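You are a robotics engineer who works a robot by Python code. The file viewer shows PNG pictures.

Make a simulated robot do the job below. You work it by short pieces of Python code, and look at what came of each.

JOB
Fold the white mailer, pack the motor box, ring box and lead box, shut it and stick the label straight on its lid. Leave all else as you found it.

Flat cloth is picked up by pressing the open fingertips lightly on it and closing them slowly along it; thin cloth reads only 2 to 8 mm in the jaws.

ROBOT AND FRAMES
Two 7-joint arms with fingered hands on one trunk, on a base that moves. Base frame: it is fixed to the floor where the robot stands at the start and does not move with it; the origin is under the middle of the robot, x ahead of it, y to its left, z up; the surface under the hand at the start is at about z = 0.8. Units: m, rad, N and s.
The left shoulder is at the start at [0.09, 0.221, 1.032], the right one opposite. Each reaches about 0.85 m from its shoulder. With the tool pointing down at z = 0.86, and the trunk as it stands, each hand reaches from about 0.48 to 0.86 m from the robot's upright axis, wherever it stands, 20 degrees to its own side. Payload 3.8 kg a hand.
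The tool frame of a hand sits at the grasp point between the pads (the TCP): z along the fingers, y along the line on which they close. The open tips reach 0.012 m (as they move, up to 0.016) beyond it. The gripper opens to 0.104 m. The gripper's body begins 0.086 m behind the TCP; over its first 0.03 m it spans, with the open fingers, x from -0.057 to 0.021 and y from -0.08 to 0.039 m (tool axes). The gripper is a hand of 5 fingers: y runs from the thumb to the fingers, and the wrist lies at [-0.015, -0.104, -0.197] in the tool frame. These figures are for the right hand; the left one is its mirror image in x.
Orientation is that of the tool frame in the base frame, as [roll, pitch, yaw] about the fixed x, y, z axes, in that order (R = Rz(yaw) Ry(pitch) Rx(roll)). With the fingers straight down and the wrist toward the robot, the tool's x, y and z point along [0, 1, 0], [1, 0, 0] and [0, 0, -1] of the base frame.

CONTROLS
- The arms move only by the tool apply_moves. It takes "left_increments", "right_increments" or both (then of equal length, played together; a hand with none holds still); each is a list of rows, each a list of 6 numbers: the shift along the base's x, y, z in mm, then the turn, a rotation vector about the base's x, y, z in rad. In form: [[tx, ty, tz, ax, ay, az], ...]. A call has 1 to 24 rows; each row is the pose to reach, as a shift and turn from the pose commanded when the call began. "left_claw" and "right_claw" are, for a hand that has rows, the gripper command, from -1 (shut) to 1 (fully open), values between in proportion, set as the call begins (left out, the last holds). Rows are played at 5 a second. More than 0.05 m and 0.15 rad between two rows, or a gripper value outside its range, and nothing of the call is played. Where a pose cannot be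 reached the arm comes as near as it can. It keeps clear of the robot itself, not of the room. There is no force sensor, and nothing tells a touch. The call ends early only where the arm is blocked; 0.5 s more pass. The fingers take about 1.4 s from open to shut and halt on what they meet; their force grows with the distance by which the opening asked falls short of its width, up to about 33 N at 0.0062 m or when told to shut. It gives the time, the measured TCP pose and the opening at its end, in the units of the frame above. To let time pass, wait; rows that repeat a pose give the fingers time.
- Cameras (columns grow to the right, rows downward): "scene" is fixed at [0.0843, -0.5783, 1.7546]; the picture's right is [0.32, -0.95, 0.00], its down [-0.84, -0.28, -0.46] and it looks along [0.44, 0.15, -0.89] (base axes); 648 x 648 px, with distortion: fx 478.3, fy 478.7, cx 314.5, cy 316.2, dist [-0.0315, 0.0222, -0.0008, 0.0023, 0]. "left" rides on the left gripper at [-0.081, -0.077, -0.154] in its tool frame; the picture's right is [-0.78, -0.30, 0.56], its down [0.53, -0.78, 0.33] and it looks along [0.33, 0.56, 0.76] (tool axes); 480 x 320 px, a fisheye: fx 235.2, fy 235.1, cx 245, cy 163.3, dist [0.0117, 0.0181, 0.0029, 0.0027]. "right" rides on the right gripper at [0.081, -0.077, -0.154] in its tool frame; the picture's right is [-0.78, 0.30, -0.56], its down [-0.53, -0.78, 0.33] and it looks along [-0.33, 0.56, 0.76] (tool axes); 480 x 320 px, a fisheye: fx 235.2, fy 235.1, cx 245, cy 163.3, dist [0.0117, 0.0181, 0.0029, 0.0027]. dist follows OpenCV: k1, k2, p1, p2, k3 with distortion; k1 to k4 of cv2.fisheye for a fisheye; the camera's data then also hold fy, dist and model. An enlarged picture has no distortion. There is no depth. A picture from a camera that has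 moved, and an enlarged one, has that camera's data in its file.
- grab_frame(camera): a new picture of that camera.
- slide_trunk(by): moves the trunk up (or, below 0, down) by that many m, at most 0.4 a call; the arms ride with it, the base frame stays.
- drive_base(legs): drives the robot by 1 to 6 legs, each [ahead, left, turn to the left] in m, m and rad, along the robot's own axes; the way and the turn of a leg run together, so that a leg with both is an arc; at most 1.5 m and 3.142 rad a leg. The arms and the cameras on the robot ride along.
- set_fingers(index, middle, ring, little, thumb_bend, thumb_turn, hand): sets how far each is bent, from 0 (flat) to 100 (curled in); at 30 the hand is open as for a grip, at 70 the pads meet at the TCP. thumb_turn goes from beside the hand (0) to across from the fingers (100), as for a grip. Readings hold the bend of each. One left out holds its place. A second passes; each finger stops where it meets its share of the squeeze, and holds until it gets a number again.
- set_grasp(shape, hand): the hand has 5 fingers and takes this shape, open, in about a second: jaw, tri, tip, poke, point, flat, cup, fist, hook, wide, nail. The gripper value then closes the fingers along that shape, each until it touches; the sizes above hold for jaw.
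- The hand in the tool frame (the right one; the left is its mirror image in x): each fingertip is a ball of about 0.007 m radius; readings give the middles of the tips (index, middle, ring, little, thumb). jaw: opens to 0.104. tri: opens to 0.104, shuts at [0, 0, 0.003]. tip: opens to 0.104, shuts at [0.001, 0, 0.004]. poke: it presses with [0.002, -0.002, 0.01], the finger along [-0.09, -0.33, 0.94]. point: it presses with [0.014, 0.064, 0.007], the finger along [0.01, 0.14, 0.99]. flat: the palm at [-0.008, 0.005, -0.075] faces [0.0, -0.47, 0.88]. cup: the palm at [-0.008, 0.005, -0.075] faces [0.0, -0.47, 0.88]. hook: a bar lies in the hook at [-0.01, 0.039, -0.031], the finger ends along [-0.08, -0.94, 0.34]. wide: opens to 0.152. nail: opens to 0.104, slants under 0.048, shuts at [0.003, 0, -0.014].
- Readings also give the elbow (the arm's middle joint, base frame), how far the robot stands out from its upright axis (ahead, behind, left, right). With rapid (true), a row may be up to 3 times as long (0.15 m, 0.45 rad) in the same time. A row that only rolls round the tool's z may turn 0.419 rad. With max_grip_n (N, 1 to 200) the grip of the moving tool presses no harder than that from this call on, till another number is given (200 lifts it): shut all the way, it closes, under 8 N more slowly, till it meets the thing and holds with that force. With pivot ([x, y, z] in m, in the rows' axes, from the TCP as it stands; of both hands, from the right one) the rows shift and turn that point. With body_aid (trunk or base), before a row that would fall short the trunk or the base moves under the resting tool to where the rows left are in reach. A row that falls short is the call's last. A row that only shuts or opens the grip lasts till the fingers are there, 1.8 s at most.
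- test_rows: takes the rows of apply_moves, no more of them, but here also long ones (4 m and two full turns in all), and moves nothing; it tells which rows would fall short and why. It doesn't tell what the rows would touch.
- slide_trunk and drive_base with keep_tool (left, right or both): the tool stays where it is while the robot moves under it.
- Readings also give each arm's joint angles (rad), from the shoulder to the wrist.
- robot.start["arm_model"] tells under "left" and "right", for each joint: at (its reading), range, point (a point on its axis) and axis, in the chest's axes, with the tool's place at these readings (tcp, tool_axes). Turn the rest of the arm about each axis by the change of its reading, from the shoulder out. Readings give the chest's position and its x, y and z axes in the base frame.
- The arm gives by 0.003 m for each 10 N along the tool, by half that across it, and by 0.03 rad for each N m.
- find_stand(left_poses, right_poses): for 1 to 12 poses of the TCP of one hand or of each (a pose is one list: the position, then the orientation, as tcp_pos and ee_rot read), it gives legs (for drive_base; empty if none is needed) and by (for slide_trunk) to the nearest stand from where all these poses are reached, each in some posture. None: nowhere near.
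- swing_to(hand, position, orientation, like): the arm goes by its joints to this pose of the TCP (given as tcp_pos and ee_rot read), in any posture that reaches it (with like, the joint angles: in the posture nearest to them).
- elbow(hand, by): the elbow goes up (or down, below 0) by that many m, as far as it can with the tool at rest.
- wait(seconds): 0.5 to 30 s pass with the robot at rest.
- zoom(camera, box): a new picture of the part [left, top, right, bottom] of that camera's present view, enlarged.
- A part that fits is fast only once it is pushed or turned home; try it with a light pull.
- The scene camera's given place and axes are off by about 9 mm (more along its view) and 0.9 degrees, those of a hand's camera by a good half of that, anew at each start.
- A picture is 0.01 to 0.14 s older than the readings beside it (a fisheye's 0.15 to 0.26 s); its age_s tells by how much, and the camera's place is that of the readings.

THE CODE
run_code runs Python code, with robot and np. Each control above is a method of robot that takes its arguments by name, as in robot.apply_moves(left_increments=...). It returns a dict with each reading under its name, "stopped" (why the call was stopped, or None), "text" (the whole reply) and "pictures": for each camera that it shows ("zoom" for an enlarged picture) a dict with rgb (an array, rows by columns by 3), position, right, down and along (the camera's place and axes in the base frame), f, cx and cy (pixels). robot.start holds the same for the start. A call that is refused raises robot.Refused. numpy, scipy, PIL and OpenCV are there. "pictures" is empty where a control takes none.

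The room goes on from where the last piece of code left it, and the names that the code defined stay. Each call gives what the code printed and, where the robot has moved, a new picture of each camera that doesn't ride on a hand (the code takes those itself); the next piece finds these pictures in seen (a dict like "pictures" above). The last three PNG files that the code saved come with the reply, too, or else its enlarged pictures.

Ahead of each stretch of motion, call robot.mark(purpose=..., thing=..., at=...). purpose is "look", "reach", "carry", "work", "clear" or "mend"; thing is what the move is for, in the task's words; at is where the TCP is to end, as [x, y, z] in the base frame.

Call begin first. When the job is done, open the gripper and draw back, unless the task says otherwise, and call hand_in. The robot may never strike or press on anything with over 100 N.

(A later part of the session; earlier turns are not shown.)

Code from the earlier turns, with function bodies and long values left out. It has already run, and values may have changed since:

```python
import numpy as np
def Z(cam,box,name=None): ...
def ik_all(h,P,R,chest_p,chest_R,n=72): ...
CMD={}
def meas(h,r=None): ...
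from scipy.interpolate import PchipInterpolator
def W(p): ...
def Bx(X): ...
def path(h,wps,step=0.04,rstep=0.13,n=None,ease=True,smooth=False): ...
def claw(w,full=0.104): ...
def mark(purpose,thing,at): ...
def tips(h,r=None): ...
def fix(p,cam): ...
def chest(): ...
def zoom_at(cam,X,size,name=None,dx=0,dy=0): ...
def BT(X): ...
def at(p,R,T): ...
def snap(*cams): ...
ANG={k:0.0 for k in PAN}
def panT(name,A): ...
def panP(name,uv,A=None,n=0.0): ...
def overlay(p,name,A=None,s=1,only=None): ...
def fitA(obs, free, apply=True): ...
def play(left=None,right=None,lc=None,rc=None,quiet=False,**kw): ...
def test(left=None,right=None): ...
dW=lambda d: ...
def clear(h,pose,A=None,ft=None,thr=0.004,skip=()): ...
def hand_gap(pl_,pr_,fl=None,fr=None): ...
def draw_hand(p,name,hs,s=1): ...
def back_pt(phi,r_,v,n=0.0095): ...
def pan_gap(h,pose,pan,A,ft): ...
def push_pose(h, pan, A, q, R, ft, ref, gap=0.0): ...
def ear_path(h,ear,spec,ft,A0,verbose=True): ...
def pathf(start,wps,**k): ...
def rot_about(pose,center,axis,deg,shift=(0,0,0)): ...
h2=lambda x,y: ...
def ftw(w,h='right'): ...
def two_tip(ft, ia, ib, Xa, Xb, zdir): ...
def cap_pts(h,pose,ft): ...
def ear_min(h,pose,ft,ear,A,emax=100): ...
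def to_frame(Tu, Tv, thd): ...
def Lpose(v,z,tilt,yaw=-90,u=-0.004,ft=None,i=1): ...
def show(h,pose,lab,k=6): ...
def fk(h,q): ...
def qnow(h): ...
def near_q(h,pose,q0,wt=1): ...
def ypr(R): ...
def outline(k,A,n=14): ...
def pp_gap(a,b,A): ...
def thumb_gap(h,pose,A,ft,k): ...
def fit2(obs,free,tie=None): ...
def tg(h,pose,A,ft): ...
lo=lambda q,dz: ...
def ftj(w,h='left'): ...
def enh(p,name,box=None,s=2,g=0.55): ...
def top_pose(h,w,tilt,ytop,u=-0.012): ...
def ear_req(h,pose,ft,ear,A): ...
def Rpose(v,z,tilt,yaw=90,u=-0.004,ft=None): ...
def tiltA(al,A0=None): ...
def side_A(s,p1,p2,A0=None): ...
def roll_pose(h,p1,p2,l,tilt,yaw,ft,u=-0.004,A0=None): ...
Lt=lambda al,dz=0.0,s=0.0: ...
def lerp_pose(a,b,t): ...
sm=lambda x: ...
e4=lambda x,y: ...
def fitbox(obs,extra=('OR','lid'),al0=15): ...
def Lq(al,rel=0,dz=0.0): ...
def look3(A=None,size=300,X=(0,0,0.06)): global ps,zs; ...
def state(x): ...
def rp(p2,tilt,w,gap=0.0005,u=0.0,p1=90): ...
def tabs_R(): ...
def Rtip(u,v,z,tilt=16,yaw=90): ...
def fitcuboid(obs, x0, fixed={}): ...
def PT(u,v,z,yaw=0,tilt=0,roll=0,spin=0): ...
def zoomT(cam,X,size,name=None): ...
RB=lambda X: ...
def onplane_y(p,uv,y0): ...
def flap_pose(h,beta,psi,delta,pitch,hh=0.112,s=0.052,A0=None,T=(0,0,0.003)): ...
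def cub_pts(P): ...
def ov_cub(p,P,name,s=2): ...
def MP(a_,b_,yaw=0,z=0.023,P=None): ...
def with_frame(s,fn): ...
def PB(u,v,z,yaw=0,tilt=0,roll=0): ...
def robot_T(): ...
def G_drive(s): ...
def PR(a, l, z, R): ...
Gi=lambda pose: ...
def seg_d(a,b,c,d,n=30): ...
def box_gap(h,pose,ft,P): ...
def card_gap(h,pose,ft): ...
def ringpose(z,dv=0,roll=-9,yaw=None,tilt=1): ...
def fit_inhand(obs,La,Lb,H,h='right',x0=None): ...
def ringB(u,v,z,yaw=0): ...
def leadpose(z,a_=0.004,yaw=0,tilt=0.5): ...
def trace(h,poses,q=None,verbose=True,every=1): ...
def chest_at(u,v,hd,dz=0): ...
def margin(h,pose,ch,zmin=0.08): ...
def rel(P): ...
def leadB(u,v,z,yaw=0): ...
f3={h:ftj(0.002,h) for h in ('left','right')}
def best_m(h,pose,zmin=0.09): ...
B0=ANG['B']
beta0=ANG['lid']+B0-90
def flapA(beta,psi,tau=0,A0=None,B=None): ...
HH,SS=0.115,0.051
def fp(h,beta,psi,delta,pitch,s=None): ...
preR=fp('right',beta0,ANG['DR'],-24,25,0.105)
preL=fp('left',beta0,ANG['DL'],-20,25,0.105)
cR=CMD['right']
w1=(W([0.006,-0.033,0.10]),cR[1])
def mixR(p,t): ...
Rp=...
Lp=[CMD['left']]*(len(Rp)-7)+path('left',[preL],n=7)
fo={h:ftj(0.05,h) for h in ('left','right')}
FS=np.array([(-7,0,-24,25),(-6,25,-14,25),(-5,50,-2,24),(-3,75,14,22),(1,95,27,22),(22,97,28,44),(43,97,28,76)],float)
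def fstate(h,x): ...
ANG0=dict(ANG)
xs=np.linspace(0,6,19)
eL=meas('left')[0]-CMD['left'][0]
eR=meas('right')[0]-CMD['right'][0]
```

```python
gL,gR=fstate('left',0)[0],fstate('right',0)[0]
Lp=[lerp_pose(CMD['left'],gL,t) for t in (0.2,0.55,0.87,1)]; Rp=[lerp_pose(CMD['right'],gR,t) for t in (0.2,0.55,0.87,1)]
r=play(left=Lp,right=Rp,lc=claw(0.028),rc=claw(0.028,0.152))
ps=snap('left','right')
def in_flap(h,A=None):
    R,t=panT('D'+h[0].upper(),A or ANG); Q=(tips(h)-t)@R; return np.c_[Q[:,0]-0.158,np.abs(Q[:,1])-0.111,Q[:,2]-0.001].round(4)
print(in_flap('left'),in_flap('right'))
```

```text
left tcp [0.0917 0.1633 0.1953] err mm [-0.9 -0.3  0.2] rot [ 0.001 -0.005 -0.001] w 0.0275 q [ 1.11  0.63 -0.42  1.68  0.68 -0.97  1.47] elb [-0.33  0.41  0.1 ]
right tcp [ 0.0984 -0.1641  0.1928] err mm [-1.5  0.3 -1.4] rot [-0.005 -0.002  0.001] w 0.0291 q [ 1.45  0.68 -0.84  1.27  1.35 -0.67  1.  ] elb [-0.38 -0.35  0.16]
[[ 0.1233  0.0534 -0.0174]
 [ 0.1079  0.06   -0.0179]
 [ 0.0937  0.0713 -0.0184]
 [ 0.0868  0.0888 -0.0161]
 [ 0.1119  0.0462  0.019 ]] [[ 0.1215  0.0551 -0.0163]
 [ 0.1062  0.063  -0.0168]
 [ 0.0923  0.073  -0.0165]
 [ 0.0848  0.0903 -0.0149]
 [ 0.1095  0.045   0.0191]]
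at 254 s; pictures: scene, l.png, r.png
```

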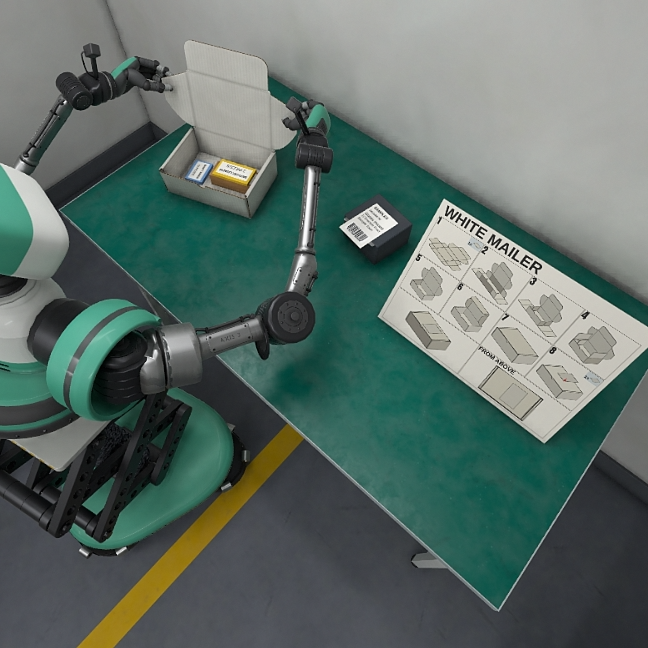

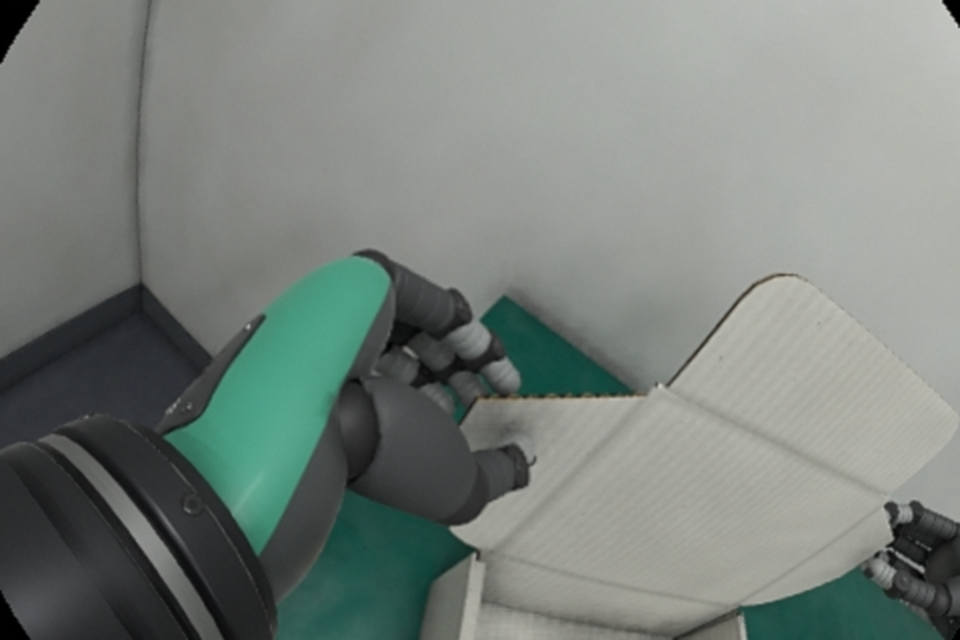

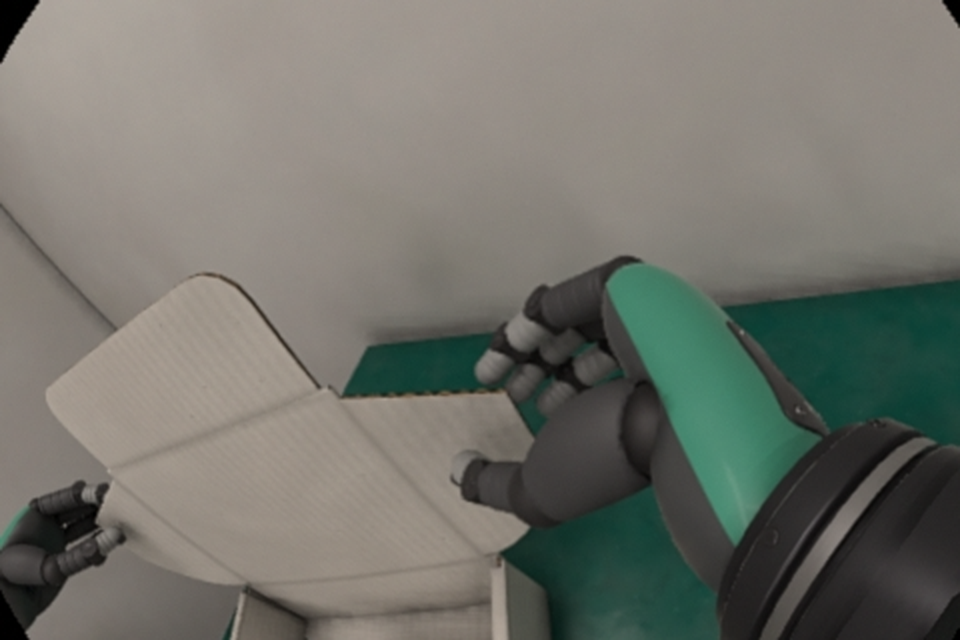

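```python
mark('work','white mailer: fold the side flaps of the lid in',fstate('right',4)[0][0])
r=play(left=[CMD['left']]*3,right=[CMD['right']]*3,lc=-1,rc=-1,max_grip_n=10)
print(in_flap('left'),in_flap('right'),r['left_bend'],r['right_bend'])
look3(size=230,X=(0,0,0.1))
```

```text
left tcp [0.0912 0.163  0.1955] err mm [-1.4 -0.6  0.4] rot [ 0.001 -0.009 -0.002] w 0.0001 q [ 1.11  0.63 -0.42  1.68  0.68 -0.97  1.47] elb [-0.33  0.41  0.1 ]
right tcp [ 0.0987 -0.1637  0.1935] err mm [-1.2  0.8 -0.7] rot [-0.002  0.005 -0.   ] w 0.0 q [ 1.45  0.68 -0.84  1.28  1.35 -0.68  1.  ] elb [-0.38 -0.36  0.16]
[[ 0.1207  0.0491 -0.0036]
 [ 0.1042  0.056  -0.0025]
 [ 0.0931  0.0648 -0.0017]
 [ 0.0827  0.0819  0.0046]
 [ 0.1136  0.0495  0.0102]] [[ 0.1194  0.0486 -0.0051]
 [ 0.1049  0.0575 -0.0031]
 [ 0.0917  0.0658 -0.0001]
 [ 0.0814  0.0813  0.005 ]
 [ 0.1123  0.046   0.0106]] [71.0, 71.0, 71.0, 72.0, 68.0, 100.0] [67.0, 71.0, 71.0, 72.0, 68.0, 100.0]
at 256 s; pictures: scene, l.png, r.png, zs.png
```

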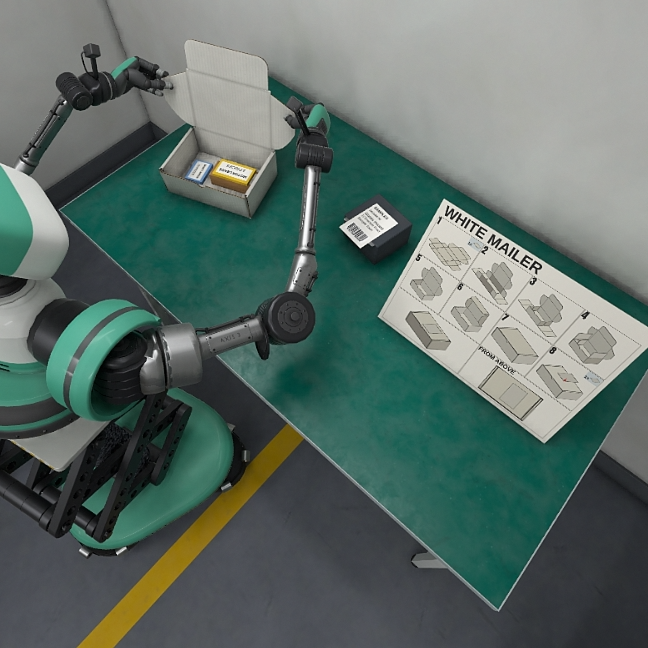

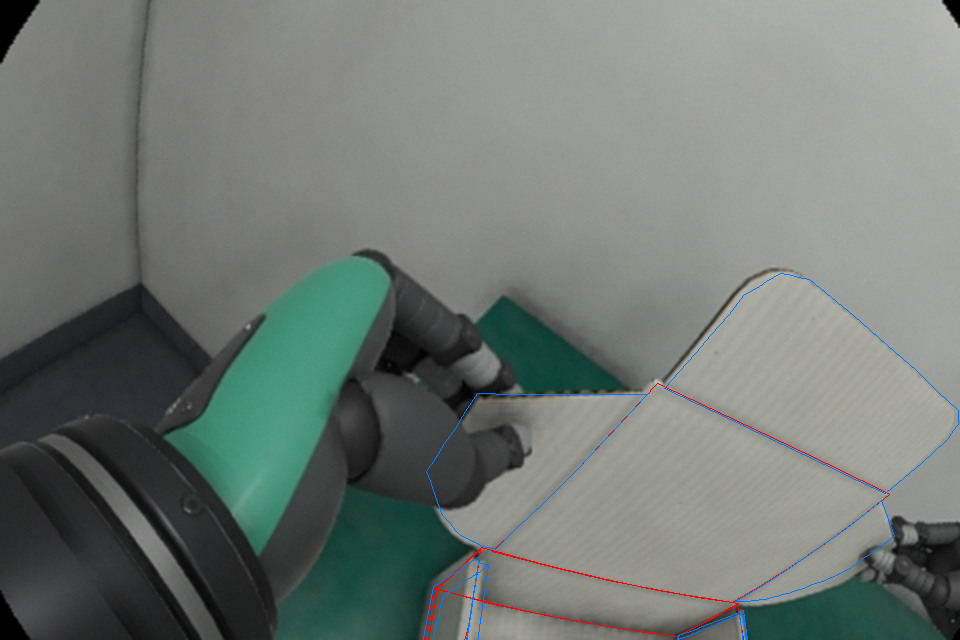

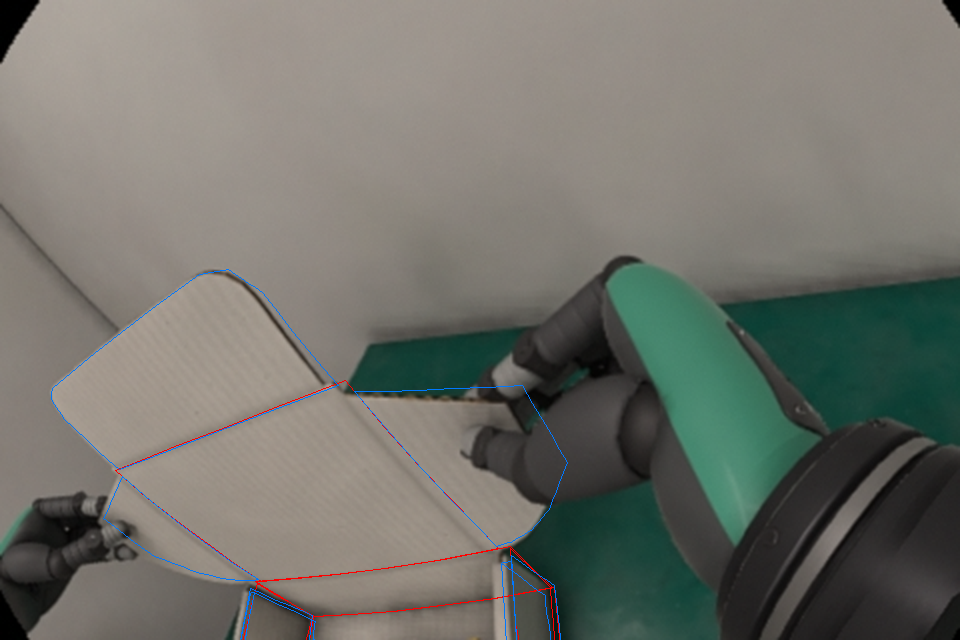

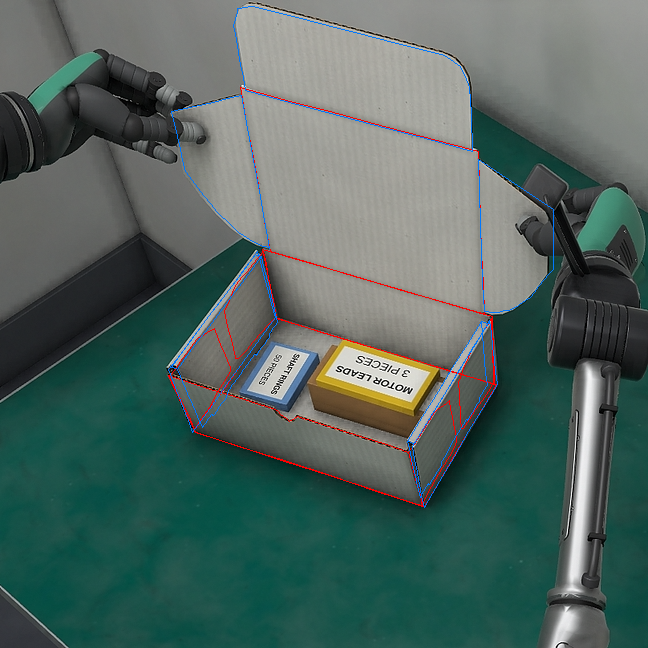

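```python
SS=0.050
xs=[4*sm(t)*0.5+2*t for t in np.linspace(0,1,12)[1:]]
Lp=[fstate('left',x)[0] for x in xs]; Rp=[fstate('right',x)[0] for x in xs]
test(left=Lp,right=Rp)
r=play(left=Lp,right=Rp)
A=fstate('left',4)[1]; print(in_flap('left',A),in_flap('right',A),r['left_bend'],r['right_bend'])
look3(A,size=230,X=(0,0,0.1))
```

```text
left d 0.409..0.454 step 0.011 0.122 every row is in reach
right d 0.423..0.523 step 0.011 0.116 every row is in reach
left tcp [0.0325 0.1108 0.1931] err mm [-1.   3.6 -0.5] rot [ 0.011 -0.002  0.009] w 0.0003 q [ 1.12  0.29 -0.68  1.89 -0.28 -1.69  2.37] elb [-0.31  0.32  0.06]
right tcp [ 0.0316 -0.1086  0.1935] err mm [-1.9 -1.4 -0.1] rot [-0.007 -0.    -0.015] w 0.0001 q [ 1.37  0.55 -0.95  1.85  0.12 -1.48  2.57] elb [-0.37 -0.32  0.13]
[[ 0.1188  0.0453 -0.0083]
 [ 0.1034  0.0516 -0.0081]
 [ 0.0891  0.0626 -0.0093]
 [ 0.0797  0.0782 -0.0122]
 [ 0.1161  0.0548  0.0055]] [[ 0.1192  0.0466 -0.0058]
 [ 0.1043  0.0531 -0.0069]
 [ 0.0892  0.0623 -0.0069]
 [ 0.0797  0.0788 -0.0102]
 [ 0.1164  0.0555  0.0073]] [71.0, 70.0, 71.0, 72.0, 68.0, 100.0] [70.0, 71.0, 71.0, 72.0, 69.0, 100.0]
at 259 s; pictures: scene, l.png, r.png, zs.png
```

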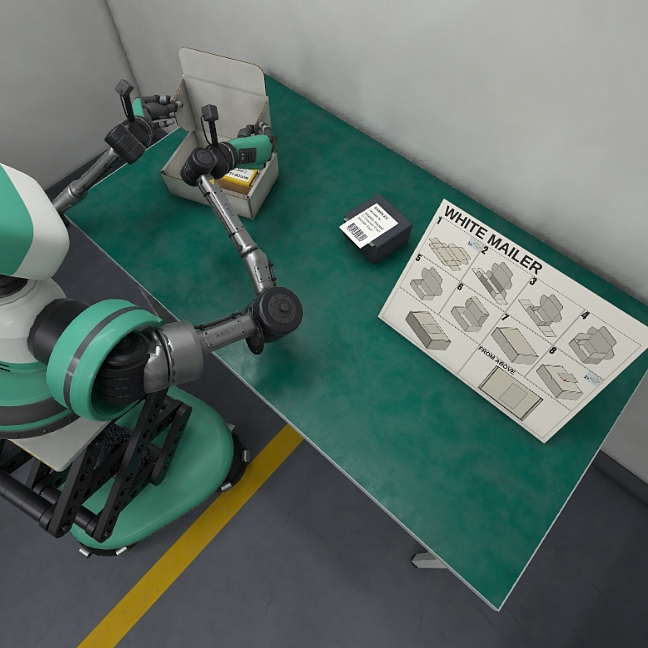

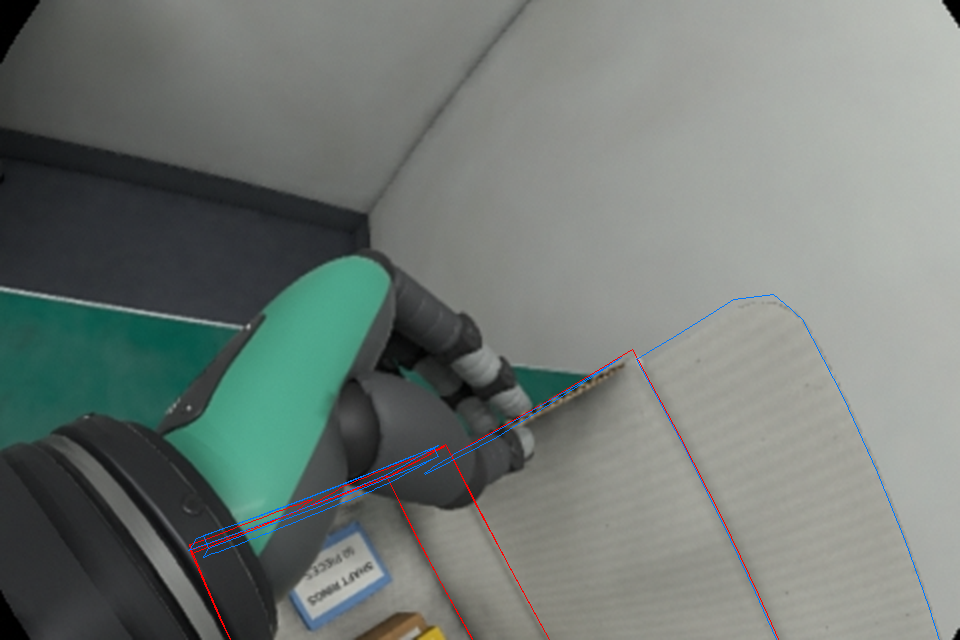

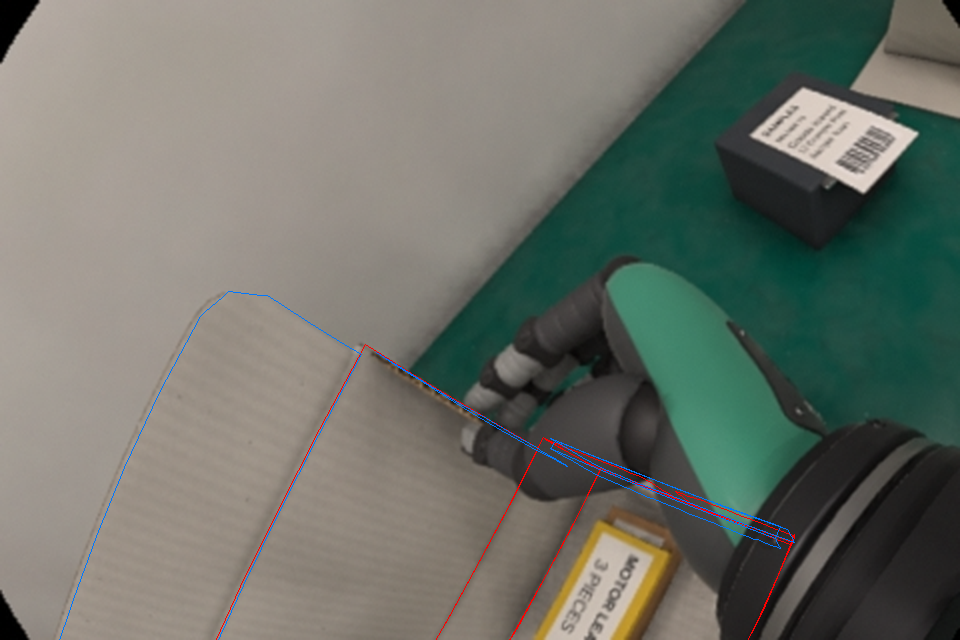

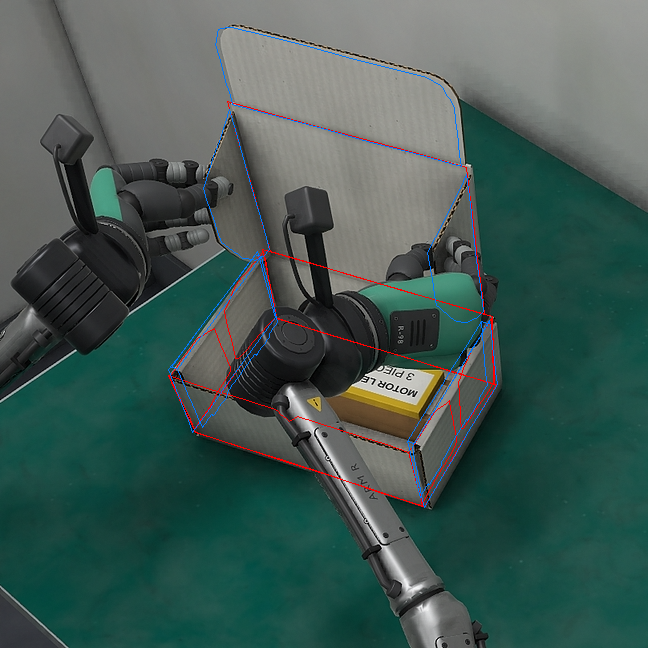

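```python
FS[5]=(22,98,28,44); FS[6]=(43,98,28,76)
def fs2(h,x):
    p,A=fstate(h,x); return (p[0]+dW([0,-0.003*min(1,(x-4)/0.4) if h=='left' else 0,0]),p[1]),A
xs=[4.15,4.35,4.6,4.85,5.1,5.35,5.6,5.8,5.93,6]
Lp=[fs2('left',x)[0] for x in xs]; Rp=[fs2('right',x)[0] for x in xs]
test(left=Lp,right=Rp)
def table_gap(h,q):
    pts=BT(fk(h,q)[2]); out=[]
    for a,b,rr in ((1,3,0.045),(3,3,0.065),(3,5,0.035)):
        X=pts[a]+(pts[b]-pts[a])*np.linspace(0,1,20)[:,None]; du=np.maximum(0,(-0.187-0.054*X[:,1])-X[:,0]); dv=np.maximum(0,X[:,1]-(0.292+0.05*X[:,0])); dz=np.maximum(0,X[:,2])
        out.append(round(float(np.sqrt(du**2+dv**2+dz**2).min()-rr),3))
    return pts[3].round(3),out
print(table_gap('left',qnow('left')))
q=qnow('left')
for p in Lp[1::2]: q=near_q('left',p,q); print(q.round(2),table_gap('left',q))
```

```text
left d 0.369..0.411 step 0.014 0.050 every row is in reach
right d 0.375..0.419 step 0.014 0.050 every row is in reach
(array([-0.253,  0.213,  0.066]), [0.041, 0.021, 0.051])
[ 1.09  0.28 -0.7   1.92 -0.32 -1.69  2.41] (array([-0.257,  0.209,  0.058]), [0.038, 0.018, 0.048])
[ 1.04  0.29 -0.71  1.99 -0.32 -1.74  2.46] (array([-0.268,  0.208,  0.047]), [0.039, 0.019, 0.048])
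[ 0.98  0.29 -0.69  2.04 -0.3  -1.78  2.45] (array([-0.278,  0.204,  0.035]), [0.042, 0.022, 0.047])
[ 0.98  0.31 -0.68  2.07 -0.2  -1.83  2.46] (array([-0.281,  0.209,  0.036]), [0.045, 0.025, 0.05])
[ 0.98  0.32 -0.67  2.07 -0.13 -1.85  2.47] (array([-0.282,  0.212,  0.037]), [0.046, 0.026, 0.051])
at 259 s; pictures: scene
```

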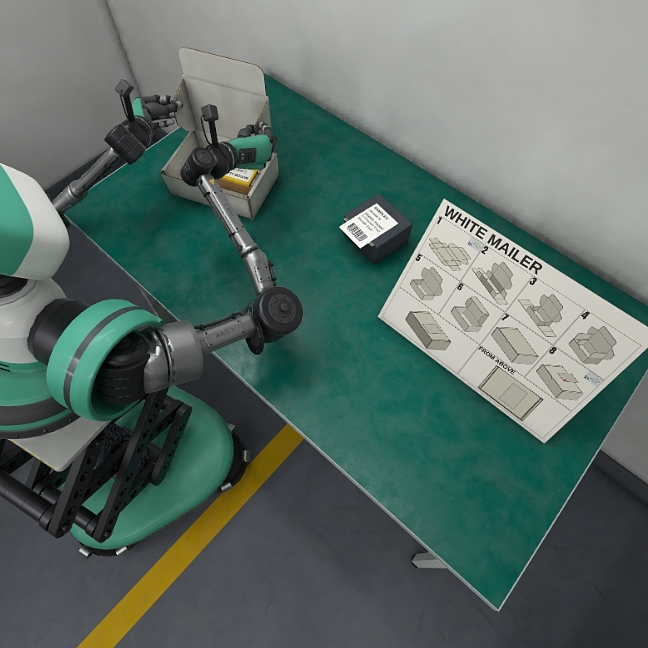

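```python
for p in (CMD['left'],Lp[4],Lp[-1]):
    o,d=ik_all('left',*p,*chest(),72); o=[x for x in o if x[1][0]>0 and x[1][2]<0.8 and x[1][5]<0 and abs(x[1][4])<2]
    for x in sorted(o,key=lambda x:x[2][2])[:12:2]: print(round(x[0],2),x[1].round(2),table_gap('left',x[1]))
    print()
ze=fix(Z('scene',[0,100,200,300],'ze.png'),'scene')
```

```text
0.21 [ 0.86 -0.19 -0.31  1.89 -0.69 -1.45  1.94] (array([-0.261,  0.074,  0.016]), [0.027, 0.007, 0.028])
0.28 [ 0.89 -0.12 -0.36  1.89 -0.64 -1.49  2.  ] (array([-0.26 ,  0.094,  0.017]), [0.025, 0.005, 0.027])
0.35 [ 0.91 -0.05 -0.4   1.89 -0.58 -1.53  2.05] (array([-0.258,  0.114,  0.02 ]), [0.023, 0.003, 0.027])
0.41 [ 0.98  0.08 -0.49  1.89 -0.47 -1.6   2.17] (array([-0.256,  0.153,  0.031]), [0.024, 0.004, 0.031])
0.36 [ 1.05  0.21 -0.6   1.89 -0.35 -1.65  2.29] (array([-0.254,  0.189,  0.049]), [0.03, 0.01, 0.04])
0.32 [ 1.15  0.32 -0.71  1.89 -0.23 -1.69  2.42] (array([-0.253,  0.222,  0.073]), [0.046, 0.026, 0.056])

0.21 [ 0.72 -0.19 -0.39  2.02 -0.73 -1.5   2.02] (array([-0.293,  0.062, -0.007]), [0.058, 0.038, 0.037])
0.28 [ 0.75 -0.12 -0.42  2.02 -0.68 -1.55  2.07] (array([-0.29 ,  0.083, -0.006]), [0.054, 0.034, 0.035])
0.35 [ 0.78 -0.05 -0.46  2.02 -0.63 -1.59  2.13] (array([-0.287,  0.104, -0.003]), [0.05, 0.03, 0.034])
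0.34 [ 0.86  0.08 -0.54  2.02 -0.52 -1.66  2.24] (array([-0.282,  0.145,  0.008]), [0.042, 0.022, 0.035])
0.28 [ 0.94  0.21 -0.63  2.02 -0.4  -1.73  2.37] (array([-0.277,  0.184,  0.026]), [0.039, 0.019, 0.041])
0.23 [ 1.05  0.33 -0.74  2.02 -0.27 -1.77  2.5 ] (array([-0.272,  0.218,  0.05 ]), [0.044, 0.024, 0.052])

0.24 [ 0.71 -0.16 -0.38  2.07 -0.59 -1.68  2.  ] (array([-0.297,  0.071, -0.01 ]), [0.062, 0.042, 0.04])
0.29 [ 0.74 -0.09 -0.41  2.07 -0.53 -1.71  2.06] (array([-0.295,  0.092, -0.009]), [0.058, 0.038, 0.039])
0.26 [ 0.77 -0.02 -0.45  2.07 -0.47 -1.75  2.12] (array([-0.293,  0.114, -0.006]), [0.055, 0.035, 0.038])
0.23 [ 0.81  0.05 -0.48  2.07 -0.41 -1.78  2.19] (array([-0.29 ,  0.135, -0.001]), [0.051, 0.031, 0.038])
0.18 [ 0.89  0.19 -0.57  2.07 -0.27 -1.82  2.32] (array([-0.286,  0.175,  0.015]), [0.046, 0.026, 0.042])
0.15 [ 0.98  0.32 -0.67  2.07 -0.13 -1.85  2.47] (array([-0.282,  0.212,  0.037]), [0.046, 0.026, 0.051])
at 259 s; pictures: ze.png
```

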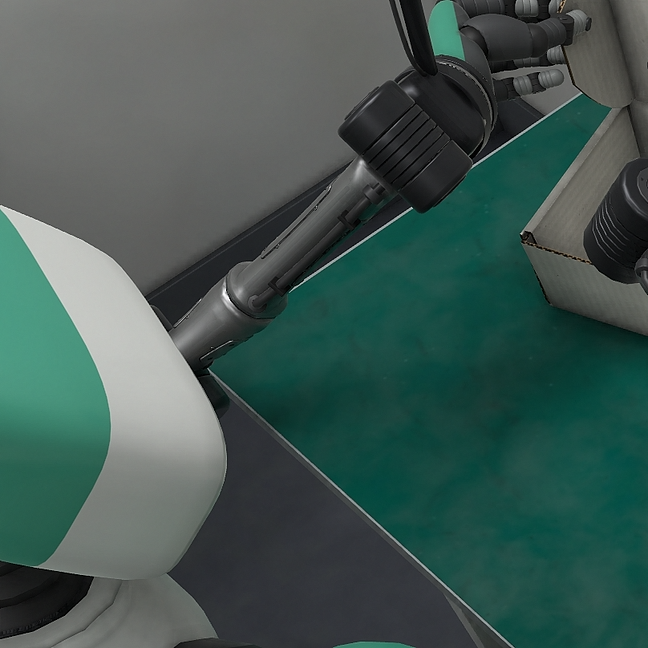

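```python
mark('work','white mailer: lower the lid with its flaps inside the walls',Rp[-1][0])
r=play(left=Lp,right=Rp)
A=fstate('left',6)[1]; print(in_flap('left',A),in_flap('right',A),r['left_bend'],r['right_bend']); print(table_gap('left',qnow('left')))
ps=snap('left','right'); zs=zoom_at('scene',[0,0,0.1],170,'zs.png')
```

```text
left tcp [-0.0318  0.1026  0.1322] err mm [-2.7  0.8  2.4] rot [ 0.007 -0.01   0.008] w 0.0003 q [ 0.94  0.27 -0.64  2.07 -0.21 -1.85  2.42] elb [-0.35  0.31  0.03]
right tcp [-0.031  -0.1066  0.1313] err mm [-1.9 -1.9  1.5] rot [-0.006 -0.013 -0.013] w 0.001 q [ 1.21  0.63 -0.88  2.05  0.27 -1.6   2.63] elb [-0.4  -0.34  0.11]
[[ 0.1168  0.0438 -0.0028]
 [ 0.1091  0.0607 -0.0038]
 [ 0.1131  0.0773 -0.0001]
 [ 0.1198  0.095  -0.0064]
 [ 0.1228  0.0528  0.0108]] [[ 0.1157  0.0419 -0.0069]
 [ 0.1101  0.061  -0.0074]
 [ 0.1129  0.0766 -0.0049]
 [ 0.1178  0.0945 -0.0106]
 [ 0.1209  0.0519  0.0063]] [70.0, 68.0, 71.0, 72.0, 69.0, 100.0] [69.0, 70.0, 72.0, 72.0, 69.0, 100.0]
(array([-0.284,  0.199,  0.029]), [0.046, 0.026, 0.049])
at 261 s; pictures: scene, l.png, r.png, zs.png
```

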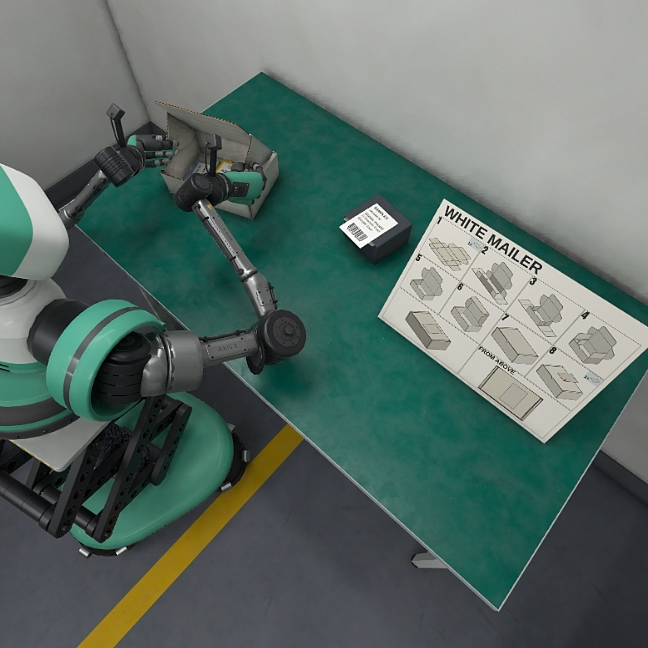

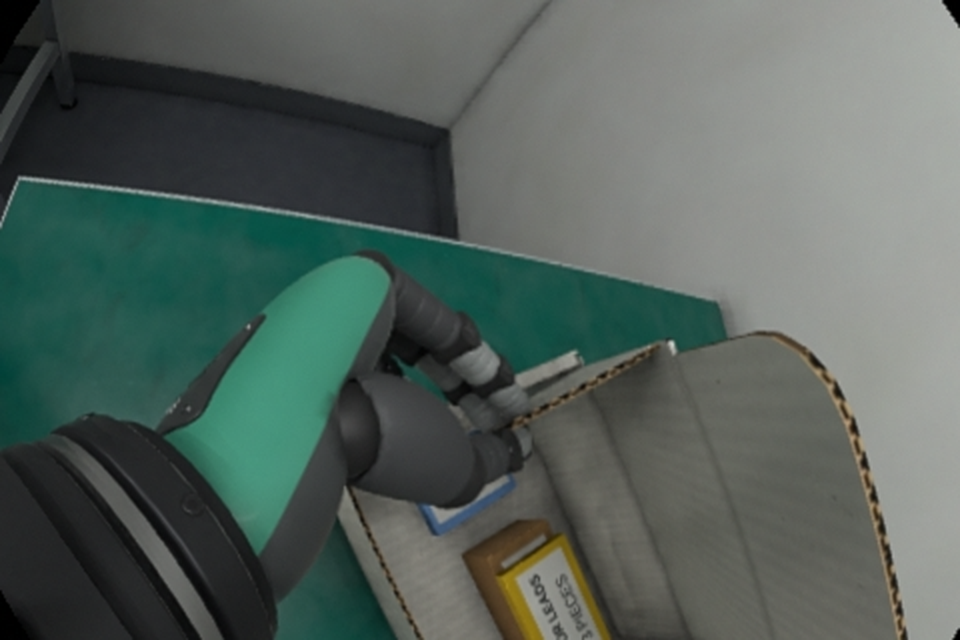

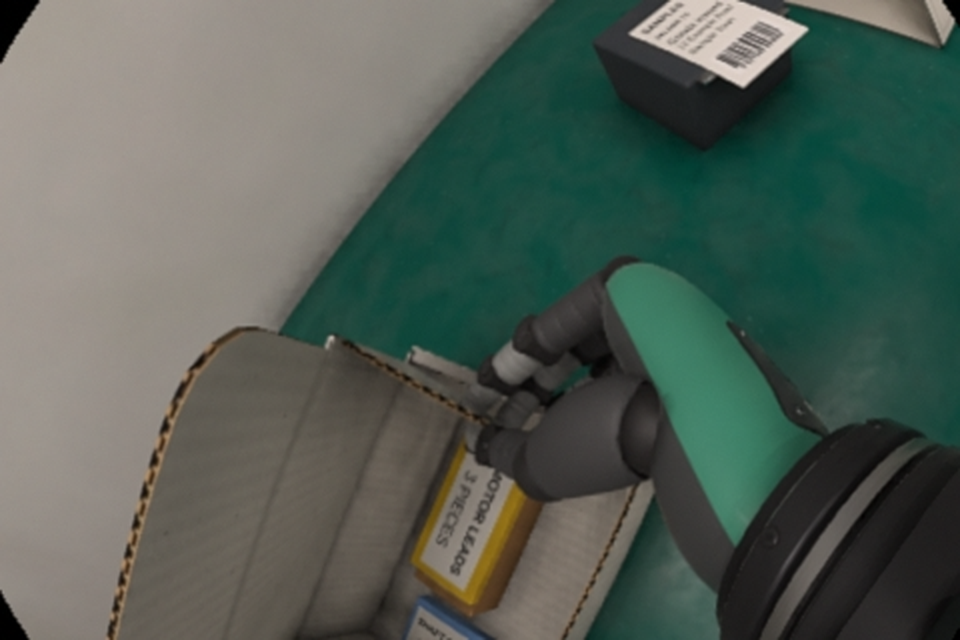

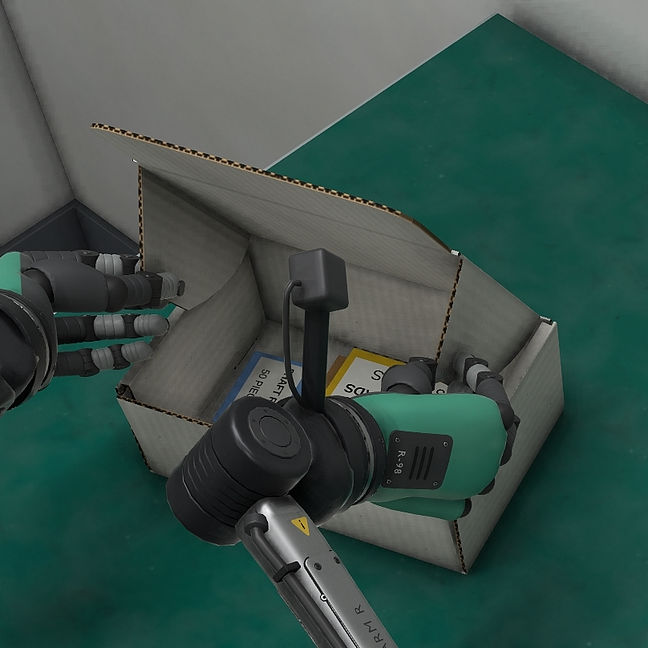

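```python
pr,pl=ps['right'],ps['left']
ANG.update(lid=48,DL=97,DR=97)
obs=[(zs,(465,574),'base',(-0.081,-0.122)),(zs,(563,412),'base',(0.081,-0.122)),(zs,(151,471),'base',(-0.081,0.122)),(zs,(117,398),'F',(-0.158,0.119)),(zs,(458,253),'lid',(0.314,-0.111)),(zs,(134,161),'lid',(0.314,0.111)),(zs,(551,319),'B',(0.158,-0.119)),(zs,(248,237),'B',(0.158,0.109)),
(pl,h2(672,345),'lid',(0.314,0.111)),(pr,h2(331,340),'lid',(0.314,-0.111)),(pr,h2(410,354),'B',(0.158,-0.119)),(pl,h2(580,357),'B',(0.158,0.119))]
A=fitA(obs,['du','dv','th','B','lid']); print('beta',ANG['lid']+ANG['B']-90)
print(in_flap('left'),in_flap('right'))
overlay(ps['left'],'l.png',s=2); overlay(ps['right'],'r.png',s=2); overlay(zs,'zs.png',s=1)
```

```text
{'du': -1.5, 'dv': -3.8, 'th': 0.5, 'B': 89.0, 'lid': 35.9} res mm [0.2 3.9 2.8 1.  1.  2.3 1.5 2.  3.3 6.2 5.5 2.8]
frame in T [0.1571 0.0412 0.0007] 23.58109608646818
beta 34.8241796914611
[[ 0.1035  0.0519 -0.0071]
 [ 0.0936  0.0676 -0.0077]
 [ 0.0952  0.0846 -0.0039]
 [ 0.0992  0.1031 -0.0101]
 [ 0.1086  0.0616  0.0066]] [[ 0.1037  0.0525 -0.0035]
 [ 0.0955  0.0706 -0.0034]
 [ 0.096   0.0864 -0.0006]
 [ 0.0983  0.1049 -0.0059]
 [ 0.1076  0.0628  0.0099]]
at 261 s; pictures: l.png, r.png, zs.png
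```

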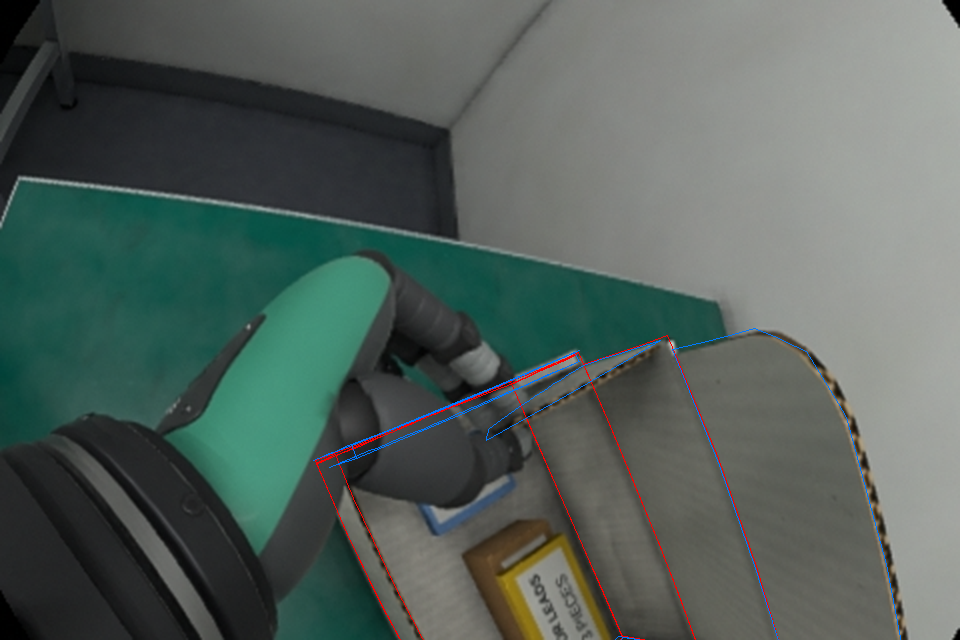

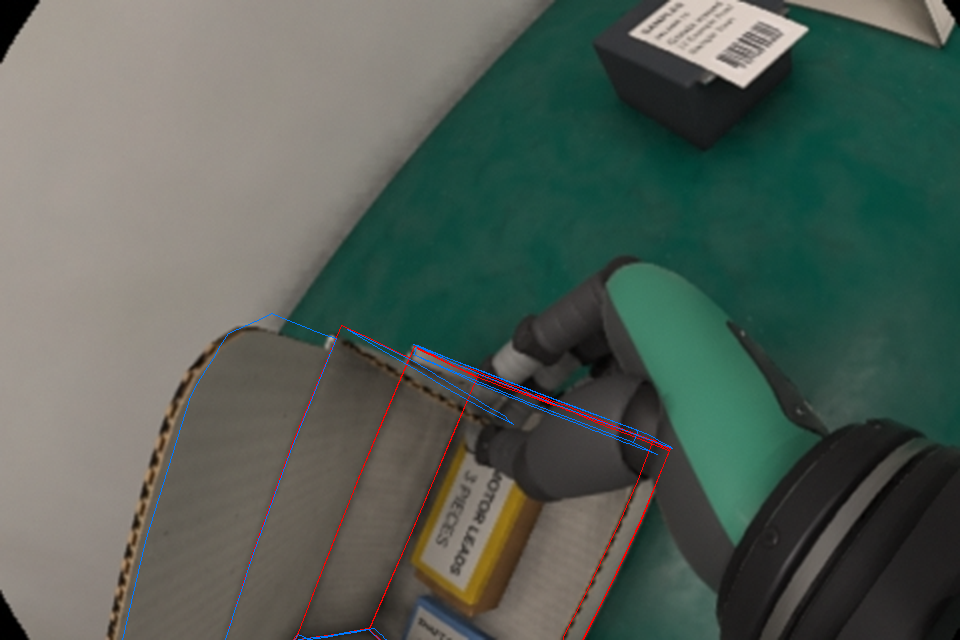

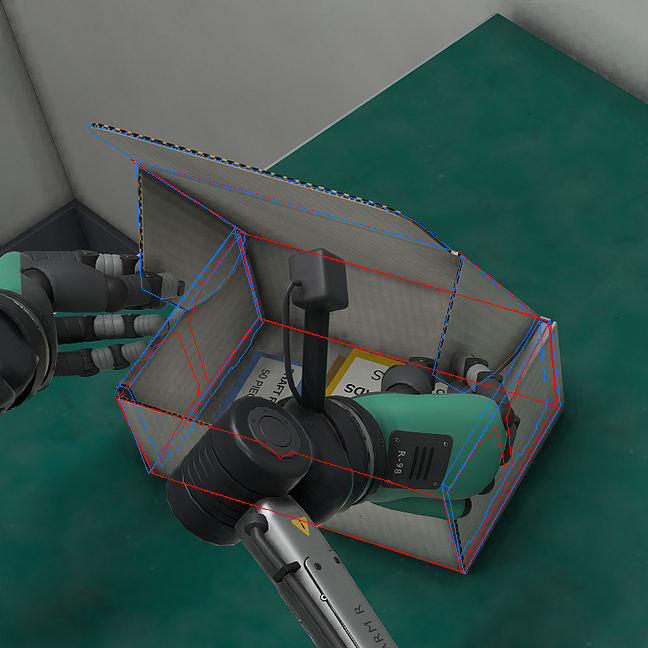

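```python
ANG.update(ry=0,dz=0,rx=0); A=fit2(obs,['du','dv','dz','th','ry','B','lid','tuck'][:-1]); [ANG.pop(k) for k in ('ry','dz','rx')]
z1=zoom_at('scene',[0.03,0.11,0.09],108,'z1.png'); z2=zoom_at('scene',[0.04,-0.11,0.085],108,'z2.png')
z3=zoom_at('right',[0.05,-0.112,0.085],90,None); enh(z3,'z3.png',None,1,0.7)
```

```text
{'du': 0.8, 'dv': 0.3, 'dz': -1.7, 'th': 0.1, 'ry': 0.3, 'B': 88.7, 'lid': 36.3} res mm [0.5 3.1 2.7 0.7 1.8 1.2 1.5 2.3 3.9 6.  5.1 3.3]
at 261 s; pictures: z1.png, z2.png, z3.png
```

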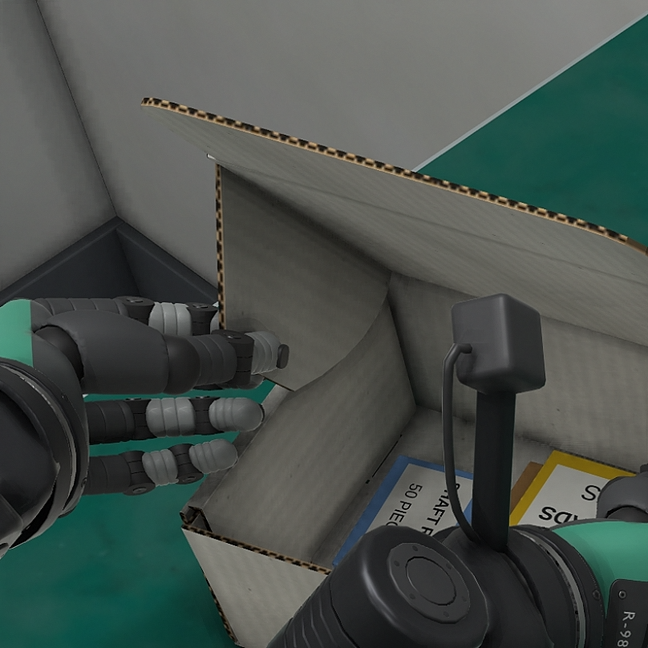

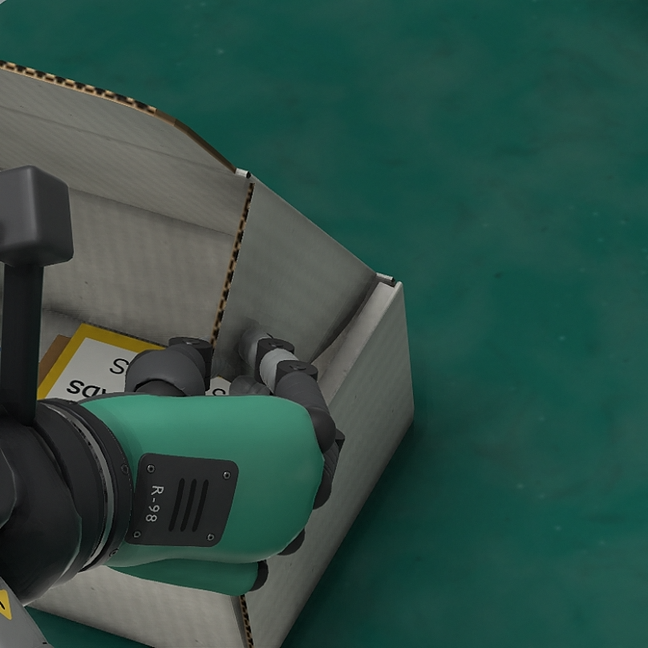

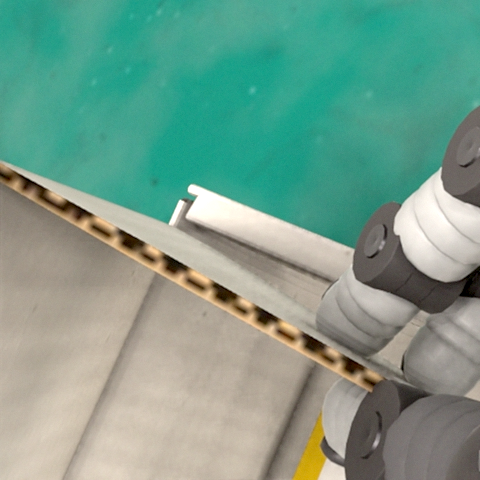

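```python
Hh=panP('B',(0.1578,0)); print(Hh)
Lp=[rot_about(CMD['left'],Hh,[0,1,0],-d) for d in (1.5,3.3,4)]; Rp=[rot_about(CMD['right'],Hh,[0,1,0],-d) for d in (1.5,3.3,4)]
print(Bx(CMD['left'][0]),Bx(Lp[-1][0])); test(left=Lp,right=Rp)
r=play(left=Lp,right=Rp); print(tips('left').round(3),tips('right').round(3))
mark('clear','white mailer: right side flap',CMD['right'][0])
r=play(right=[CMD['right']],rc=claw(0.04,0.152),max_grip_n=200)
ps=snap('left','right'); zs=zoom_at('scene',[0,0,0.1],170,'zs.png')
```

```text
[0.0814 0.     0.0788]
[-0.0267  0.1058  0.1298] [-0.0299  0.1058  0.1221]
left d 0.361..0.366 step 0.004 0.031 every row is in reach
right d 0.367..0.372 step 0.004 0.031 every row is in reach
left tcp [-0.0326  0.1062  0.1236] err mm [-2.7  0.4  1.4] rot [ 0.006 -0.005  0.012] w 0.0003 q [ 0.89  0.3  -0.67  2.1  -0.27 -1.79  2.46] elb [-0.35  0.33  0.02]
right tcp [-0.0335 -0.1021  0.1229] err mm [-1.7 -1.3  0.8] rot [-0.006 -0.008 -0.015] w 0.0014 q [ 1.18  0.67 -0.92  2.09  0.2  -1.54  2.69] elb [-0.41 -0.34  0.1 ]
[[-0.025  0.111  0.125]
 [-0.032  0.108  0.109]
 [-0.045  0.104  0.099]
 [-0.062  0.107  0.09 ]
 [-0.034  0.095  0.127]] [[-0.025 -0.107  0.126]
 [-0.035 -0.105  0.11 ]
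 [-0.046 -0.1    0.099]
 [-0.063 -0.103  0.09 ]
 [-0.033 -0.093  0.125]]
left tcp [-0.0322  0.1059  0.1208] err mm [-2.3  0.2 -1.4] rot [0.006 0.001 0.007] w 0.0018 q [ 0.9   0.3  -0.68  2.1  -0.26 -1.79  2.46] elb [-0.35  0.33  0.02]
right tcp [-0.0342 -0.096   0.1256] err mm [-2.5  4.7  3.5] rot [ 0.011 -0.002 -0.005] w 0.0424 q [ 1.18  0.66 -0.91  2.09  0.21 -1.54  2.69] elb [-0.41 -0.34  0.1 ]
at 264 s; pictures: scene, l.png, r.png, zs.png
```

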